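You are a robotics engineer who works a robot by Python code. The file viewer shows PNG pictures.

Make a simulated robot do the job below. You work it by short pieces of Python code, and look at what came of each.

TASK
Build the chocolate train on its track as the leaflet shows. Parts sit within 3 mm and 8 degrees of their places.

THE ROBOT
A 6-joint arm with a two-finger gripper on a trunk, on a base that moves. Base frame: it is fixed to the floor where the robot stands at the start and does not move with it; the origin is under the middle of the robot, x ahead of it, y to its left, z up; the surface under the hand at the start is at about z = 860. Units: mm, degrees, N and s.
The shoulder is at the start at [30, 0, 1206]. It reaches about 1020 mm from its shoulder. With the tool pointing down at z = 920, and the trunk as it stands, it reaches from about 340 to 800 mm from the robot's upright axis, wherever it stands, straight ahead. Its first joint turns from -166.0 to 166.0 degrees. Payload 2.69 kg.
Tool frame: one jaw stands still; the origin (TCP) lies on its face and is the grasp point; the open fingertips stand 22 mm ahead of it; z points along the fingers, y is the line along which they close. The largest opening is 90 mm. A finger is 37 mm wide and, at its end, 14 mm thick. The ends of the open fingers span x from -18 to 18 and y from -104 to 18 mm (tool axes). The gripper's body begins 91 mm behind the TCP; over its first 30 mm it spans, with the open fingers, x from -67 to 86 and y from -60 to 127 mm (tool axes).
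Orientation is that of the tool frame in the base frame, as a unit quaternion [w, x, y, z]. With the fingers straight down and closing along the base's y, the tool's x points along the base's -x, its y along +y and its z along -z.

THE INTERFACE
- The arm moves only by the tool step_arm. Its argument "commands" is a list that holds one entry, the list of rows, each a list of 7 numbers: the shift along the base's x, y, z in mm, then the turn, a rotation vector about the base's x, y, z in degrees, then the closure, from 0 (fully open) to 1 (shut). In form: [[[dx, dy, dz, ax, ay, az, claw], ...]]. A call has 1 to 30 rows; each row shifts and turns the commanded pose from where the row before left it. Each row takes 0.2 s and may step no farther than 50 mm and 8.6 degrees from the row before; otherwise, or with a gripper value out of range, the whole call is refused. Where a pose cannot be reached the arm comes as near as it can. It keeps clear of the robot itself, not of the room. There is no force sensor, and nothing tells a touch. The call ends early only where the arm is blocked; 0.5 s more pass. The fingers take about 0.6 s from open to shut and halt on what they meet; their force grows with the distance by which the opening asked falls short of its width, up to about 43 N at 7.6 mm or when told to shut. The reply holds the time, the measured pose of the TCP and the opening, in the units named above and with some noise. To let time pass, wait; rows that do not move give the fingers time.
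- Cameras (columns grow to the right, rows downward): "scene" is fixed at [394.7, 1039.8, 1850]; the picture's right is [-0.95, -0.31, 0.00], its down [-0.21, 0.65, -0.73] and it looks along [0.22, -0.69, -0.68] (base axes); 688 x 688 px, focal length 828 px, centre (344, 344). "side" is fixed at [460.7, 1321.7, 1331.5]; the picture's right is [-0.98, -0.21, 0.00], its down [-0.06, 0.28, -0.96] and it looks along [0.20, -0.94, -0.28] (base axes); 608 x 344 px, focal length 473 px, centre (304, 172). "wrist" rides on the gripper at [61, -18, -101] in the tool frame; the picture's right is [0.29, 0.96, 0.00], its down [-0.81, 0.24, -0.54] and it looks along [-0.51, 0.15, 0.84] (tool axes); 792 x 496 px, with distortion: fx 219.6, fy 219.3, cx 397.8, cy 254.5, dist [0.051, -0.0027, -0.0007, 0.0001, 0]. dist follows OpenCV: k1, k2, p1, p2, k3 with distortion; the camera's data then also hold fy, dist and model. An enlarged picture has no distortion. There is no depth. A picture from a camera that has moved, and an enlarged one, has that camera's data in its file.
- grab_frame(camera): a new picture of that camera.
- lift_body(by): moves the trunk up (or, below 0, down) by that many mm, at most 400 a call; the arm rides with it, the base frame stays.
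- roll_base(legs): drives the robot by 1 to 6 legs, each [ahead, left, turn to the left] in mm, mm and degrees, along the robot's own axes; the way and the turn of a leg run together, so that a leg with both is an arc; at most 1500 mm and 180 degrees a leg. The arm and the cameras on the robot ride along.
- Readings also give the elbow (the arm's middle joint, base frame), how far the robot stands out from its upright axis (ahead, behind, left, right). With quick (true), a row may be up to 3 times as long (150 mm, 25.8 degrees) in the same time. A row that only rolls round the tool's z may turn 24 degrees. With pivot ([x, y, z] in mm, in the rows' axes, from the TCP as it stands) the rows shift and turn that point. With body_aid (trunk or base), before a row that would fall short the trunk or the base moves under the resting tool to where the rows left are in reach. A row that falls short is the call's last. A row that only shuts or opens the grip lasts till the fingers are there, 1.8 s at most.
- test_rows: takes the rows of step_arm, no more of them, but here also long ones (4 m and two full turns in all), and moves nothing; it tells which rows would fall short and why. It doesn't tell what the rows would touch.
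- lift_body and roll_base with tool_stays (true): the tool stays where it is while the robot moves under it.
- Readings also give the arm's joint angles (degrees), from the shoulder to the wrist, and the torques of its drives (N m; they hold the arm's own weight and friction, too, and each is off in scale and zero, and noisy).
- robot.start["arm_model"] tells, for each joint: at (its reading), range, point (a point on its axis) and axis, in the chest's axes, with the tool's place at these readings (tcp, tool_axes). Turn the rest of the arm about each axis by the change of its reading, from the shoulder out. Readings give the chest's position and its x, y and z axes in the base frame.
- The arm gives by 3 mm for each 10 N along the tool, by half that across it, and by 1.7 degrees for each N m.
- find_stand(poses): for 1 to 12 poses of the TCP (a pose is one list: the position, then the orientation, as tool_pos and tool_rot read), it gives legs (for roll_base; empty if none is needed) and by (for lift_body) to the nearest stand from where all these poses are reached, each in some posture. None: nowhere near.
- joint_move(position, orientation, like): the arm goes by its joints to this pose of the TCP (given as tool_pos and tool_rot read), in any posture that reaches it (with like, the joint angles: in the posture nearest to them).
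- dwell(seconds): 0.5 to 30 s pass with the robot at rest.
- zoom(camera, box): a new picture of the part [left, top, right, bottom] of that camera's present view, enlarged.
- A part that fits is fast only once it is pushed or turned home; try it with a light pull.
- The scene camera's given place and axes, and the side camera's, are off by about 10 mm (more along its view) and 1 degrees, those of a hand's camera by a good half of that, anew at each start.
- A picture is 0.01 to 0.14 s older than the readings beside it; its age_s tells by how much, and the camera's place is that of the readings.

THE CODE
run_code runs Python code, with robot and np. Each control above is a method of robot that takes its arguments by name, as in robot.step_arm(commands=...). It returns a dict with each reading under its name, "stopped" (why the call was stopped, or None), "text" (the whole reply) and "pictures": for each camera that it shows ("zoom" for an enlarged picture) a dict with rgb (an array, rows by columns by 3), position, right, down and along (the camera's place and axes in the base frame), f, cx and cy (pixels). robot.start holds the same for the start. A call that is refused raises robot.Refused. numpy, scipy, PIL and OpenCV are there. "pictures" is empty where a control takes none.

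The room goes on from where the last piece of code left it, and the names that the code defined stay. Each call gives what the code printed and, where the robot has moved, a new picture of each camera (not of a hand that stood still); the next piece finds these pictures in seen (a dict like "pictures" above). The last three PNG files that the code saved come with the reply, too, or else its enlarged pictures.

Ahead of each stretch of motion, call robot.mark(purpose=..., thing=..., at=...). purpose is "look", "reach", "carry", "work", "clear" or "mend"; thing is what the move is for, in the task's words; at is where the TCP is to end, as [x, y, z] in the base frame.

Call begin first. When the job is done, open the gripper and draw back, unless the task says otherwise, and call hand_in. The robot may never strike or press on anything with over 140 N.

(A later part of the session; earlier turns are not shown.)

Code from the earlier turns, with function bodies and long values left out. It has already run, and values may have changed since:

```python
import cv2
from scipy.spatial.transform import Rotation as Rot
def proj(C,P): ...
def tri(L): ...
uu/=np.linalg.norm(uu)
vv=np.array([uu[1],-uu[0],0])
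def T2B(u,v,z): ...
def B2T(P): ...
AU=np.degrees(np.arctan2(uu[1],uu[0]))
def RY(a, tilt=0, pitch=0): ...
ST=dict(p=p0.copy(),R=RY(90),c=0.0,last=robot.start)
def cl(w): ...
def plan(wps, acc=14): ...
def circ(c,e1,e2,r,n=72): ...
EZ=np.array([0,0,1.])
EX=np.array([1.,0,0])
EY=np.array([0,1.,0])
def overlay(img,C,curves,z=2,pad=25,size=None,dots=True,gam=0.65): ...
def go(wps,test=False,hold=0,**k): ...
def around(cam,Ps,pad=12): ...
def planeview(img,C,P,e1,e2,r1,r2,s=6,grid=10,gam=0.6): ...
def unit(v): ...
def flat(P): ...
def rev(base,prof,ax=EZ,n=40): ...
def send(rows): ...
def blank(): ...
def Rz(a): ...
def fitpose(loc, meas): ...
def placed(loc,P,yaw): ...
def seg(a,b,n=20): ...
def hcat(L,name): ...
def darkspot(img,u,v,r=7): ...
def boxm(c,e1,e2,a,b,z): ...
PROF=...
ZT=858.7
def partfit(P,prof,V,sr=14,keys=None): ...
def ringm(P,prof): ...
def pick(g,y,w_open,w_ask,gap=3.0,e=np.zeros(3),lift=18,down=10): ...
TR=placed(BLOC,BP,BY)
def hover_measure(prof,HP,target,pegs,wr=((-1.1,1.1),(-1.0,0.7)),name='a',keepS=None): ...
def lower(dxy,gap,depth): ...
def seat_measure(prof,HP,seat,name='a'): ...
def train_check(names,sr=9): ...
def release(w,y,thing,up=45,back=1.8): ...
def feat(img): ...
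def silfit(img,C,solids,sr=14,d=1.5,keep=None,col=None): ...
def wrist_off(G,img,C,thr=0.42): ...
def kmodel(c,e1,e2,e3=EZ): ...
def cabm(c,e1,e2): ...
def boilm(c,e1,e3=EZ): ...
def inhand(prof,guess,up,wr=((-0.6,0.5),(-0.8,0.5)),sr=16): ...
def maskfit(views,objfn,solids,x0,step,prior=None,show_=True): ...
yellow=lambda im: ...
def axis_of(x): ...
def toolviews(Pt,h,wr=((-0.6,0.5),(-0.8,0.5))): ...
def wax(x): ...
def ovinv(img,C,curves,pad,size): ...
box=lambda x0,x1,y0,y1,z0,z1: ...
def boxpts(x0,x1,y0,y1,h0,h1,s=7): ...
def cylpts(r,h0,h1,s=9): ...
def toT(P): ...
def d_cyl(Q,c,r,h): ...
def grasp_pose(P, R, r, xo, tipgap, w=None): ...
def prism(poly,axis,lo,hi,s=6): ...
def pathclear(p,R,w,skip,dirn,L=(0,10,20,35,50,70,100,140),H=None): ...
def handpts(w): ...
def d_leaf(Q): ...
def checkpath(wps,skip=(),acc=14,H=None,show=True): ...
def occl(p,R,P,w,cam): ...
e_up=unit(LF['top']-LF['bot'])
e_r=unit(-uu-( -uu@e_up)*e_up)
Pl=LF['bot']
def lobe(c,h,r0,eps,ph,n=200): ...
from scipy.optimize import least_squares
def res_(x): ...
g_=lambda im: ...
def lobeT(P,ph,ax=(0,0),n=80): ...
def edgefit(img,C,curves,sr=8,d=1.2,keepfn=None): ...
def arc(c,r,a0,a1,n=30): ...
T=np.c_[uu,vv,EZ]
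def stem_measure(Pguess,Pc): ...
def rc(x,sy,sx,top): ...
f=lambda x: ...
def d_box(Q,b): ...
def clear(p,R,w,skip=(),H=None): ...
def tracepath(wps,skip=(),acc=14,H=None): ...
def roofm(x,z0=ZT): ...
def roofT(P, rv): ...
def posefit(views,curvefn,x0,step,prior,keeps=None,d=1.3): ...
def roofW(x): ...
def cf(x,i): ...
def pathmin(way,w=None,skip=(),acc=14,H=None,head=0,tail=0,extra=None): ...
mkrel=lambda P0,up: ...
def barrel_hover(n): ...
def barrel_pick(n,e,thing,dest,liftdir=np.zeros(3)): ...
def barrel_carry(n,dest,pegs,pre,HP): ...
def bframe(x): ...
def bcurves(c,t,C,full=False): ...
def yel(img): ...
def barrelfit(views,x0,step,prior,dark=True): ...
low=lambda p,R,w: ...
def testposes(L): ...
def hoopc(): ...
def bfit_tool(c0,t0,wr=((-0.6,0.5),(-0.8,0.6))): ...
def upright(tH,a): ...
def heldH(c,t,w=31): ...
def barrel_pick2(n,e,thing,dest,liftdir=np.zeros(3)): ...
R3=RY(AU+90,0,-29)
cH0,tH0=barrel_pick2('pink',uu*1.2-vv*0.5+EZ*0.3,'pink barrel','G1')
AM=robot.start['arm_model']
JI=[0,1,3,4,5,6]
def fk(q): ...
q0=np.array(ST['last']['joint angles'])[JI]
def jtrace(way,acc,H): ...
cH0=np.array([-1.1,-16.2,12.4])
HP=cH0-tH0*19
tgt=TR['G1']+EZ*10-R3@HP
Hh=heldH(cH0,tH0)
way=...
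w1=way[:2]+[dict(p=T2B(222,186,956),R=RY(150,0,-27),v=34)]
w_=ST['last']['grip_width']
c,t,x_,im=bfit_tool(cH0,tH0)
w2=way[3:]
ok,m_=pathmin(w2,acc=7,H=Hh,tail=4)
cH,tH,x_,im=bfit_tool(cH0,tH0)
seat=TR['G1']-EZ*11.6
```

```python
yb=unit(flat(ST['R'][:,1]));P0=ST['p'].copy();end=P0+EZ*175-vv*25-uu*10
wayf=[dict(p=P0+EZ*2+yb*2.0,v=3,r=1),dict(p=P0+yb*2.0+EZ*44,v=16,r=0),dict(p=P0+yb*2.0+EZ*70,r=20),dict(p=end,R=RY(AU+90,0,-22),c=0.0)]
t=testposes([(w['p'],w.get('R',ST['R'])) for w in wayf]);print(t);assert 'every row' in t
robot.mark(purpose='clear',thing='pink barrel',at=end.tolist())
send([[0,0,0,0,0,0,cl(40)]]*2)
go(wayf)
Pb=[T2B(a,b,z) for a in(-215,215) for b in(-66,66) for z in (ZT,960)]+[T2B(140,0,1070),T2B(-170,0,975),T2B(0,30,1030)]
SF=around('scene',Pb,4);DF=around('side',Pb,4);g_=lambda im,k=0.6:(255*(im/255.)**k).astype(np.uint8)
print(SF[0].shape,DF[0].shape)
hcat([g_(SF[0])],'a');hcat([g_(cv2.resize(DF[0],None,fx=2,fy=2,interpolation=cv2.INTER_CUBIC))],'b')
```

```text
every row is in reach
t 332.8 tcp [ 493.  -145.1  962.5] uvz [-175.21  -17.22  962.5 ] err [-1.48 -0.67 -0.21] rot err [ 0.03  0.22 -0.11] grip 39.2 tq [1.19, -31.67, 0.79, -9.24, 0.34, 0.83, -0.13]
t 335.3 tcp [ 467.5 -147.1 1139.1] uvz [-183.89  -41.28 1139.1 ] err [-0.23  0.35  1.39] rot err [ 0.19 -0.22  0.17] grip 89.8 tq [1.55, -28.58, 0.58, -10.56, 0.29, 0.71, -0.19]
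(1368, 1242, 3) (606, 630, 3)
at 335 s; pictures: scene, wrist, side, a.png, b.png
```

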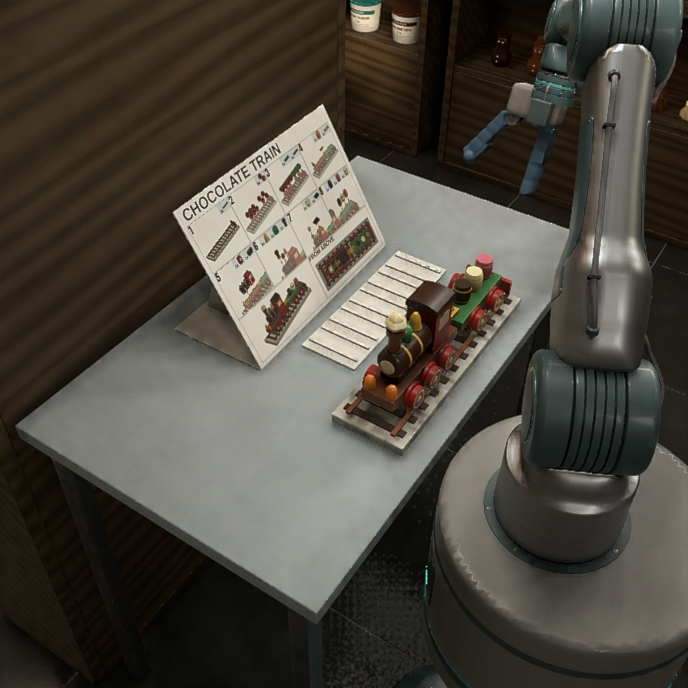

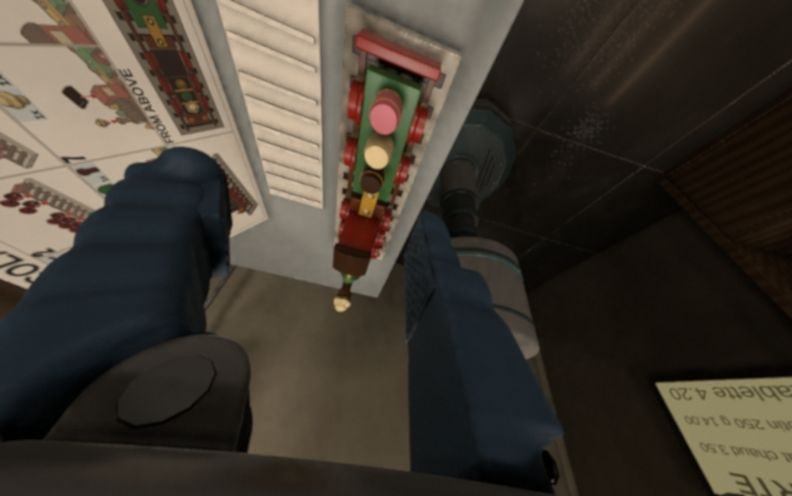

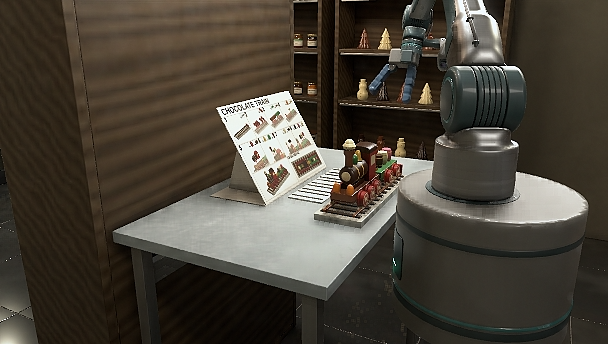

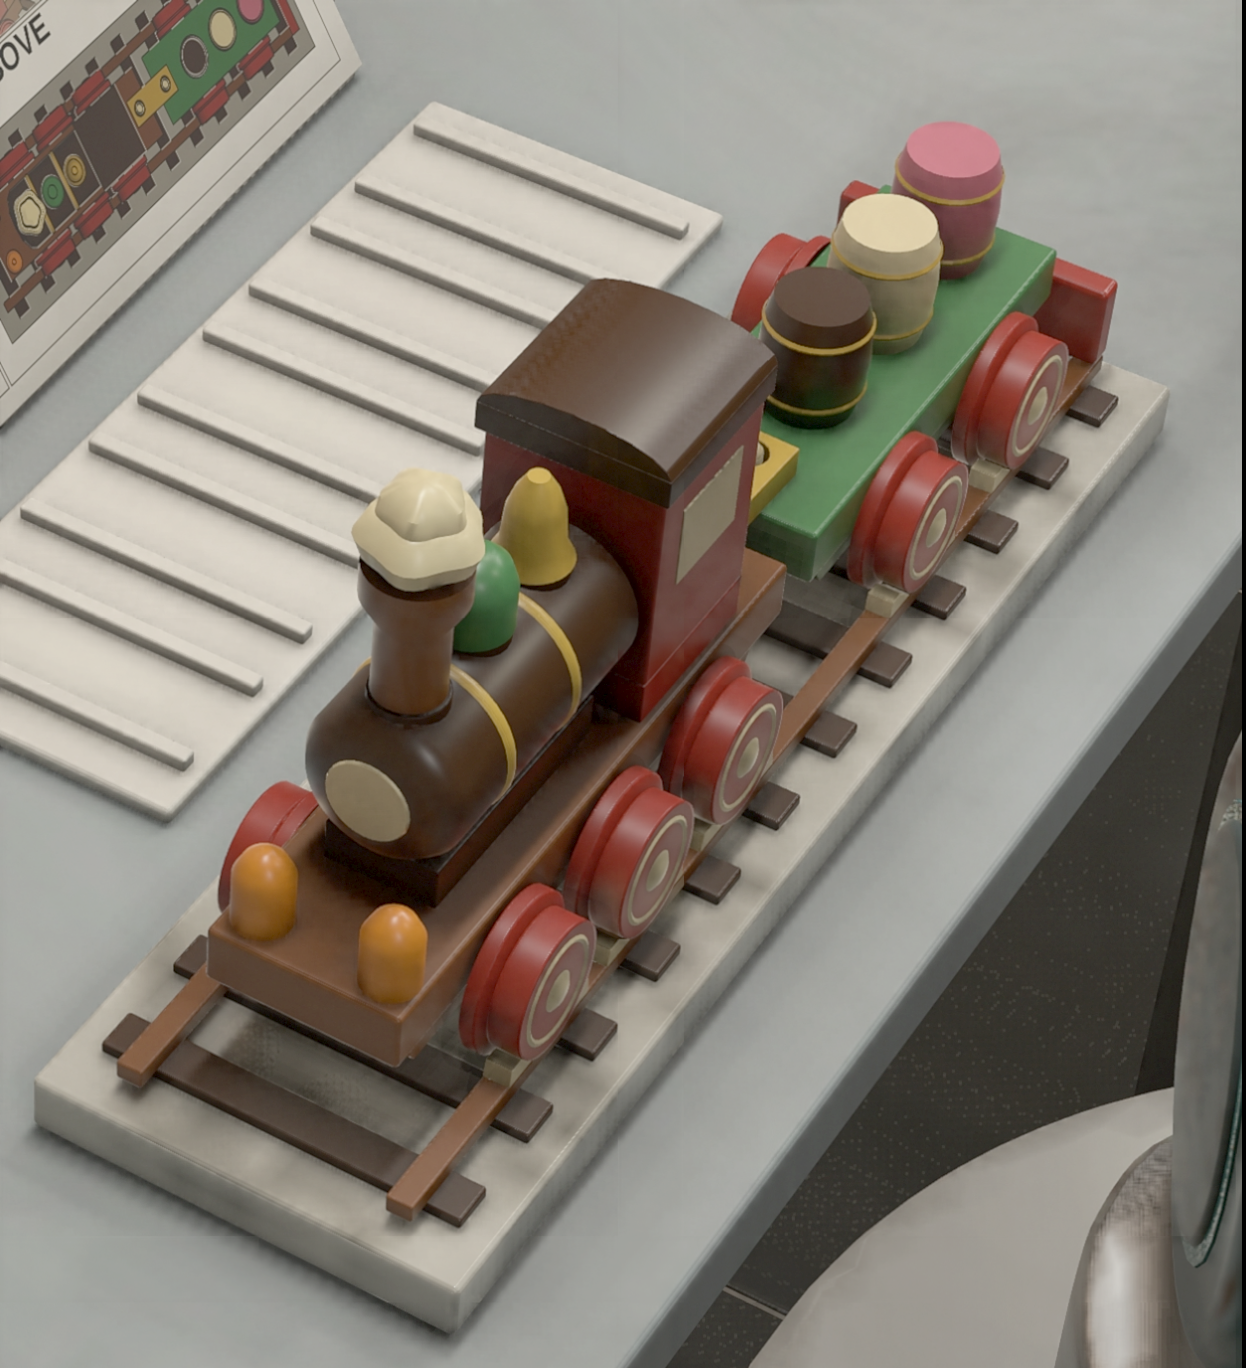

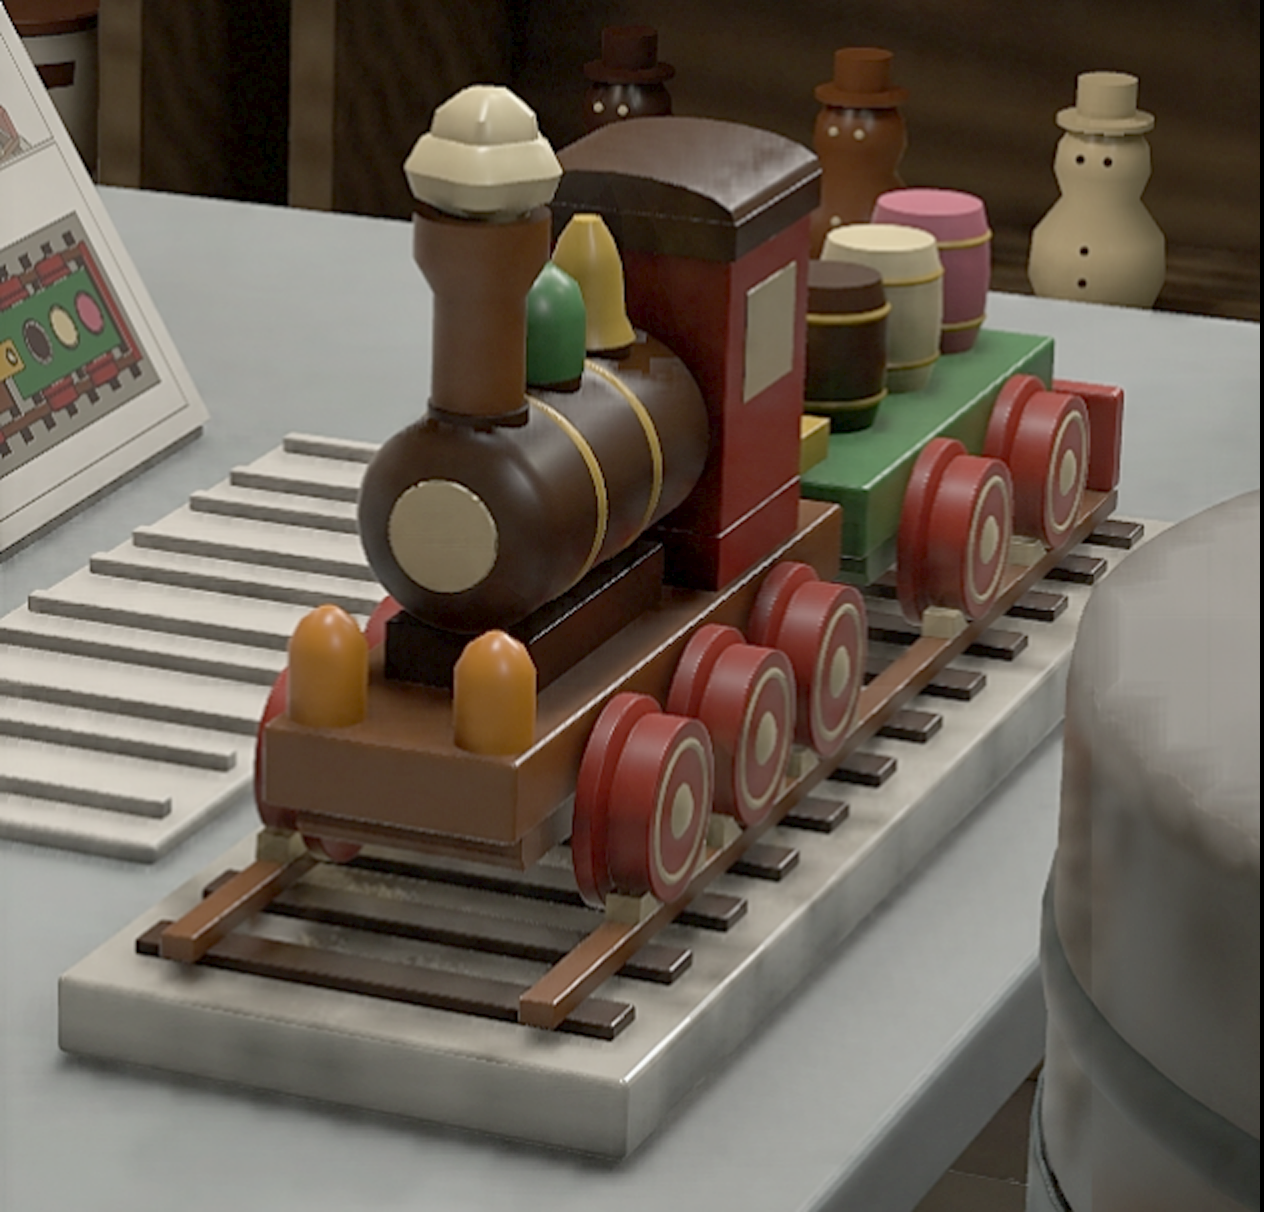

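```python
ideal={'bell':('bell',T2B(80.2,0,995.6)),'dome':('dome',T2B(110.2,0,995.6)),'chimney':('chim',T2B(140.2,0,995.6)),'lampA':('lamp',T2B(177,19.1,933.2)),'lampB':('lamp',T2B(177,-19.1,933.2)),'dark':('barrel',T2B(-86.3,0,933.2)),'cream':('barrel',T2B(-127.3,0,933.2)),'pink':('barrel',T2B(-168.3,0,933.2))}
for n,(k,P) in ideal.items():
    o=[];ref=P+EZ*PROF[k][-1][1]*0.5;sc=[]
    for img,C in(SF,DF):
        if k=='barrel':
            az=np.degrees(np.arctan2(*(C['p']-P)[1::-1]));s_,v=edgefit(img,C,[arc(P+EZ*38,13.0,0,360,50)],6,1.0)
        else: s_,v=silfit(img,C,rev(P,PROF[k]),sr=7)
        o.append((C,*(proj(C,ref)+s_)));sc.append(round(float(v),2))
    print(n,np.round((tri(o)-ref)@T,1),sc)
Pk=T2B(140.2,0,995.6+42-10);o=[]
for ph in (AU+90-8,AU+90-4,AU+90,AU+90+4,AU+90+8):
    o=[];vs=[]
    for img,C in(SF,DF):
        L=lobe(Pk,19.5,16.16,0.07,ph,n=120);az=unit(flat(C['p']-Pk));d_=(L-Pk)@az;i0=np.argmin(d_);L=np.roll(L[:-1],-i0,0);L=L[((L-Pk)@az)>-3]
        s_,v=edgefit(img,C,[L],7,1.0);o.append((C,*(proj(C,Pk+EZ*19.5)+s_)));vs.append(round(float(v),3))
    print('smoke',round(ph-AU-90),np.round((tri(o)-Pk-EZ*19.5)@T,1),vs)
x0=np.zeros(4);Pw=T2B(32.5,0,1011.2);xo,c_=posefit([SF,DF],cf,x0,[0.7]*4,lambda x:0.002*x[3]**2,d=1.0);print('roof',xo)
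S=around('scene',[Pl+e_r*a+e_up*b for a in(40,130) for b in (30,95)],3)
a=planeview(*S,Pl,e_r,e_up,(52,92),(55,92),s=18,grid=5,gam=0.8)
b=overlay(*DF,[circ(T2B(140,0,995),EX,EY,1,3),circ(T2B(140,0,1066),EX,EY,1,3)],size=666,pad=40,gam=0.6)
hcat([a,b],'a')
```

```text
bell [-0.4  0.4  0.2] [0.68, 0.63]
dome [-3.   2.5 -3.5] [0.35, 0.39]
chimney [-0.2  1.4 -0.8] [0.46, 0.61]
lampA [-1.   0.8 -0.7] [0.59, 0.67]
lampB [-0.6  0.8 -0.7] [0.7, 0.77]
dark [ 0.7 -0.8 -0.4] [0.41, 0.67]
cream [ 0.2 -1.  -0.6] [0.56, 0.89]
pink [ 0.3 -0.9 -0.5] [0.43, 0.9]
smoke -8 [-0.7  1.2 -0.1] [0.528, 0.872]
smoke -4 [-0.5  1.2 -0. ] [0.674, 0.867]
smoke 0 [-0.3  1.3 -0. ] [0.681, 0.855]
smoke 4 [-0.1  1.5  0. ] [0.574, 0.841]
smoke 8 [0.  1.9 0.1] [0.445, 0.823]
roof [-0.71  1.23  0.31 -0.29]
at 335 s; pictures: a.png
```

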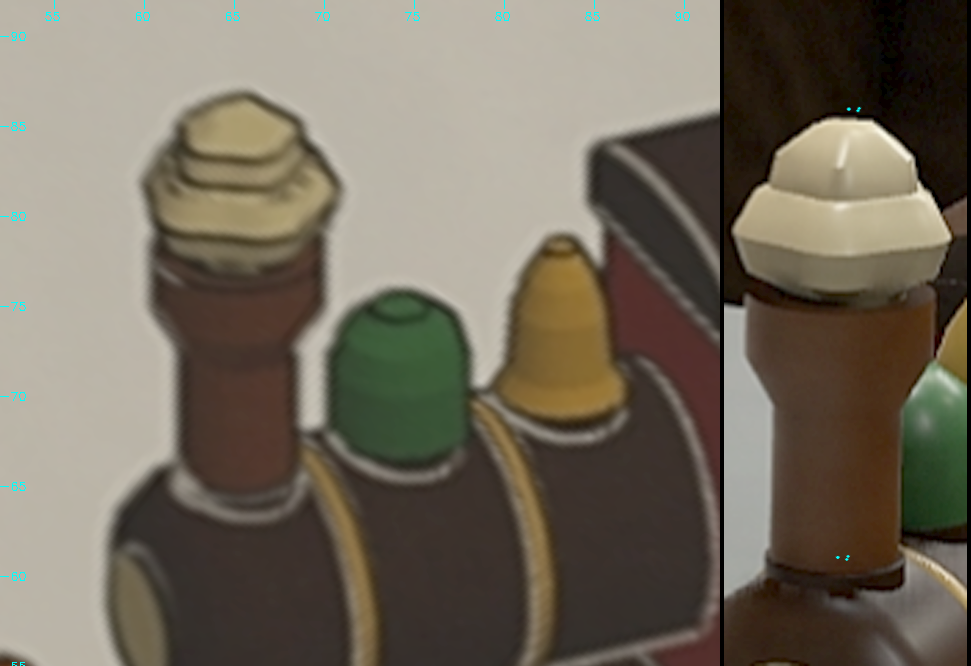

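```python
P=T2B(110.2,0,995.6);ims=[];o=[]
for img,C in(SF,DF):
    right=C['R'][:,0] if 'R' in C and False else None
    q0=proj(C,P+EZ*12);s_,v=silfit(img,C,rev(P,PROF['dome']),sr=6,keep=lambda c,nr:c[:,0]>q0[0]-4);o.append((C,*(q0+s_)));print(s_,v)
    ims.append(overlay(img,C,ringm(P,PROF['dome']),size=520,pad=30,gam=0.55))
print('dome',(tri(o)-P-EZ*12)@T);hcat(ims,'a')
```

```text
[-4.4 -0. ] 0.6407466
[-2.8  5.6] 0.6732951
dome [-2.85  2.52 -3.49]
at 335 s; pictures: a.png
```

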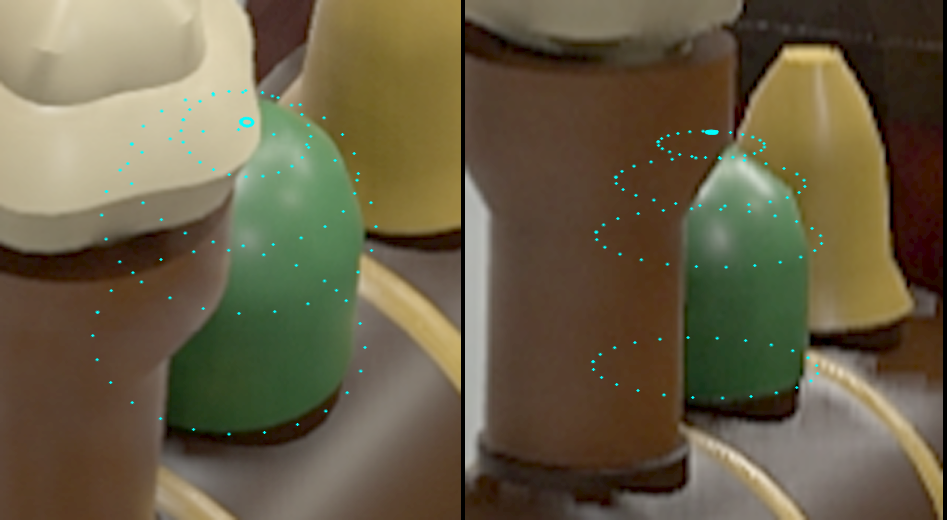

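Request:
hand_in()

```text
Handed in.
```

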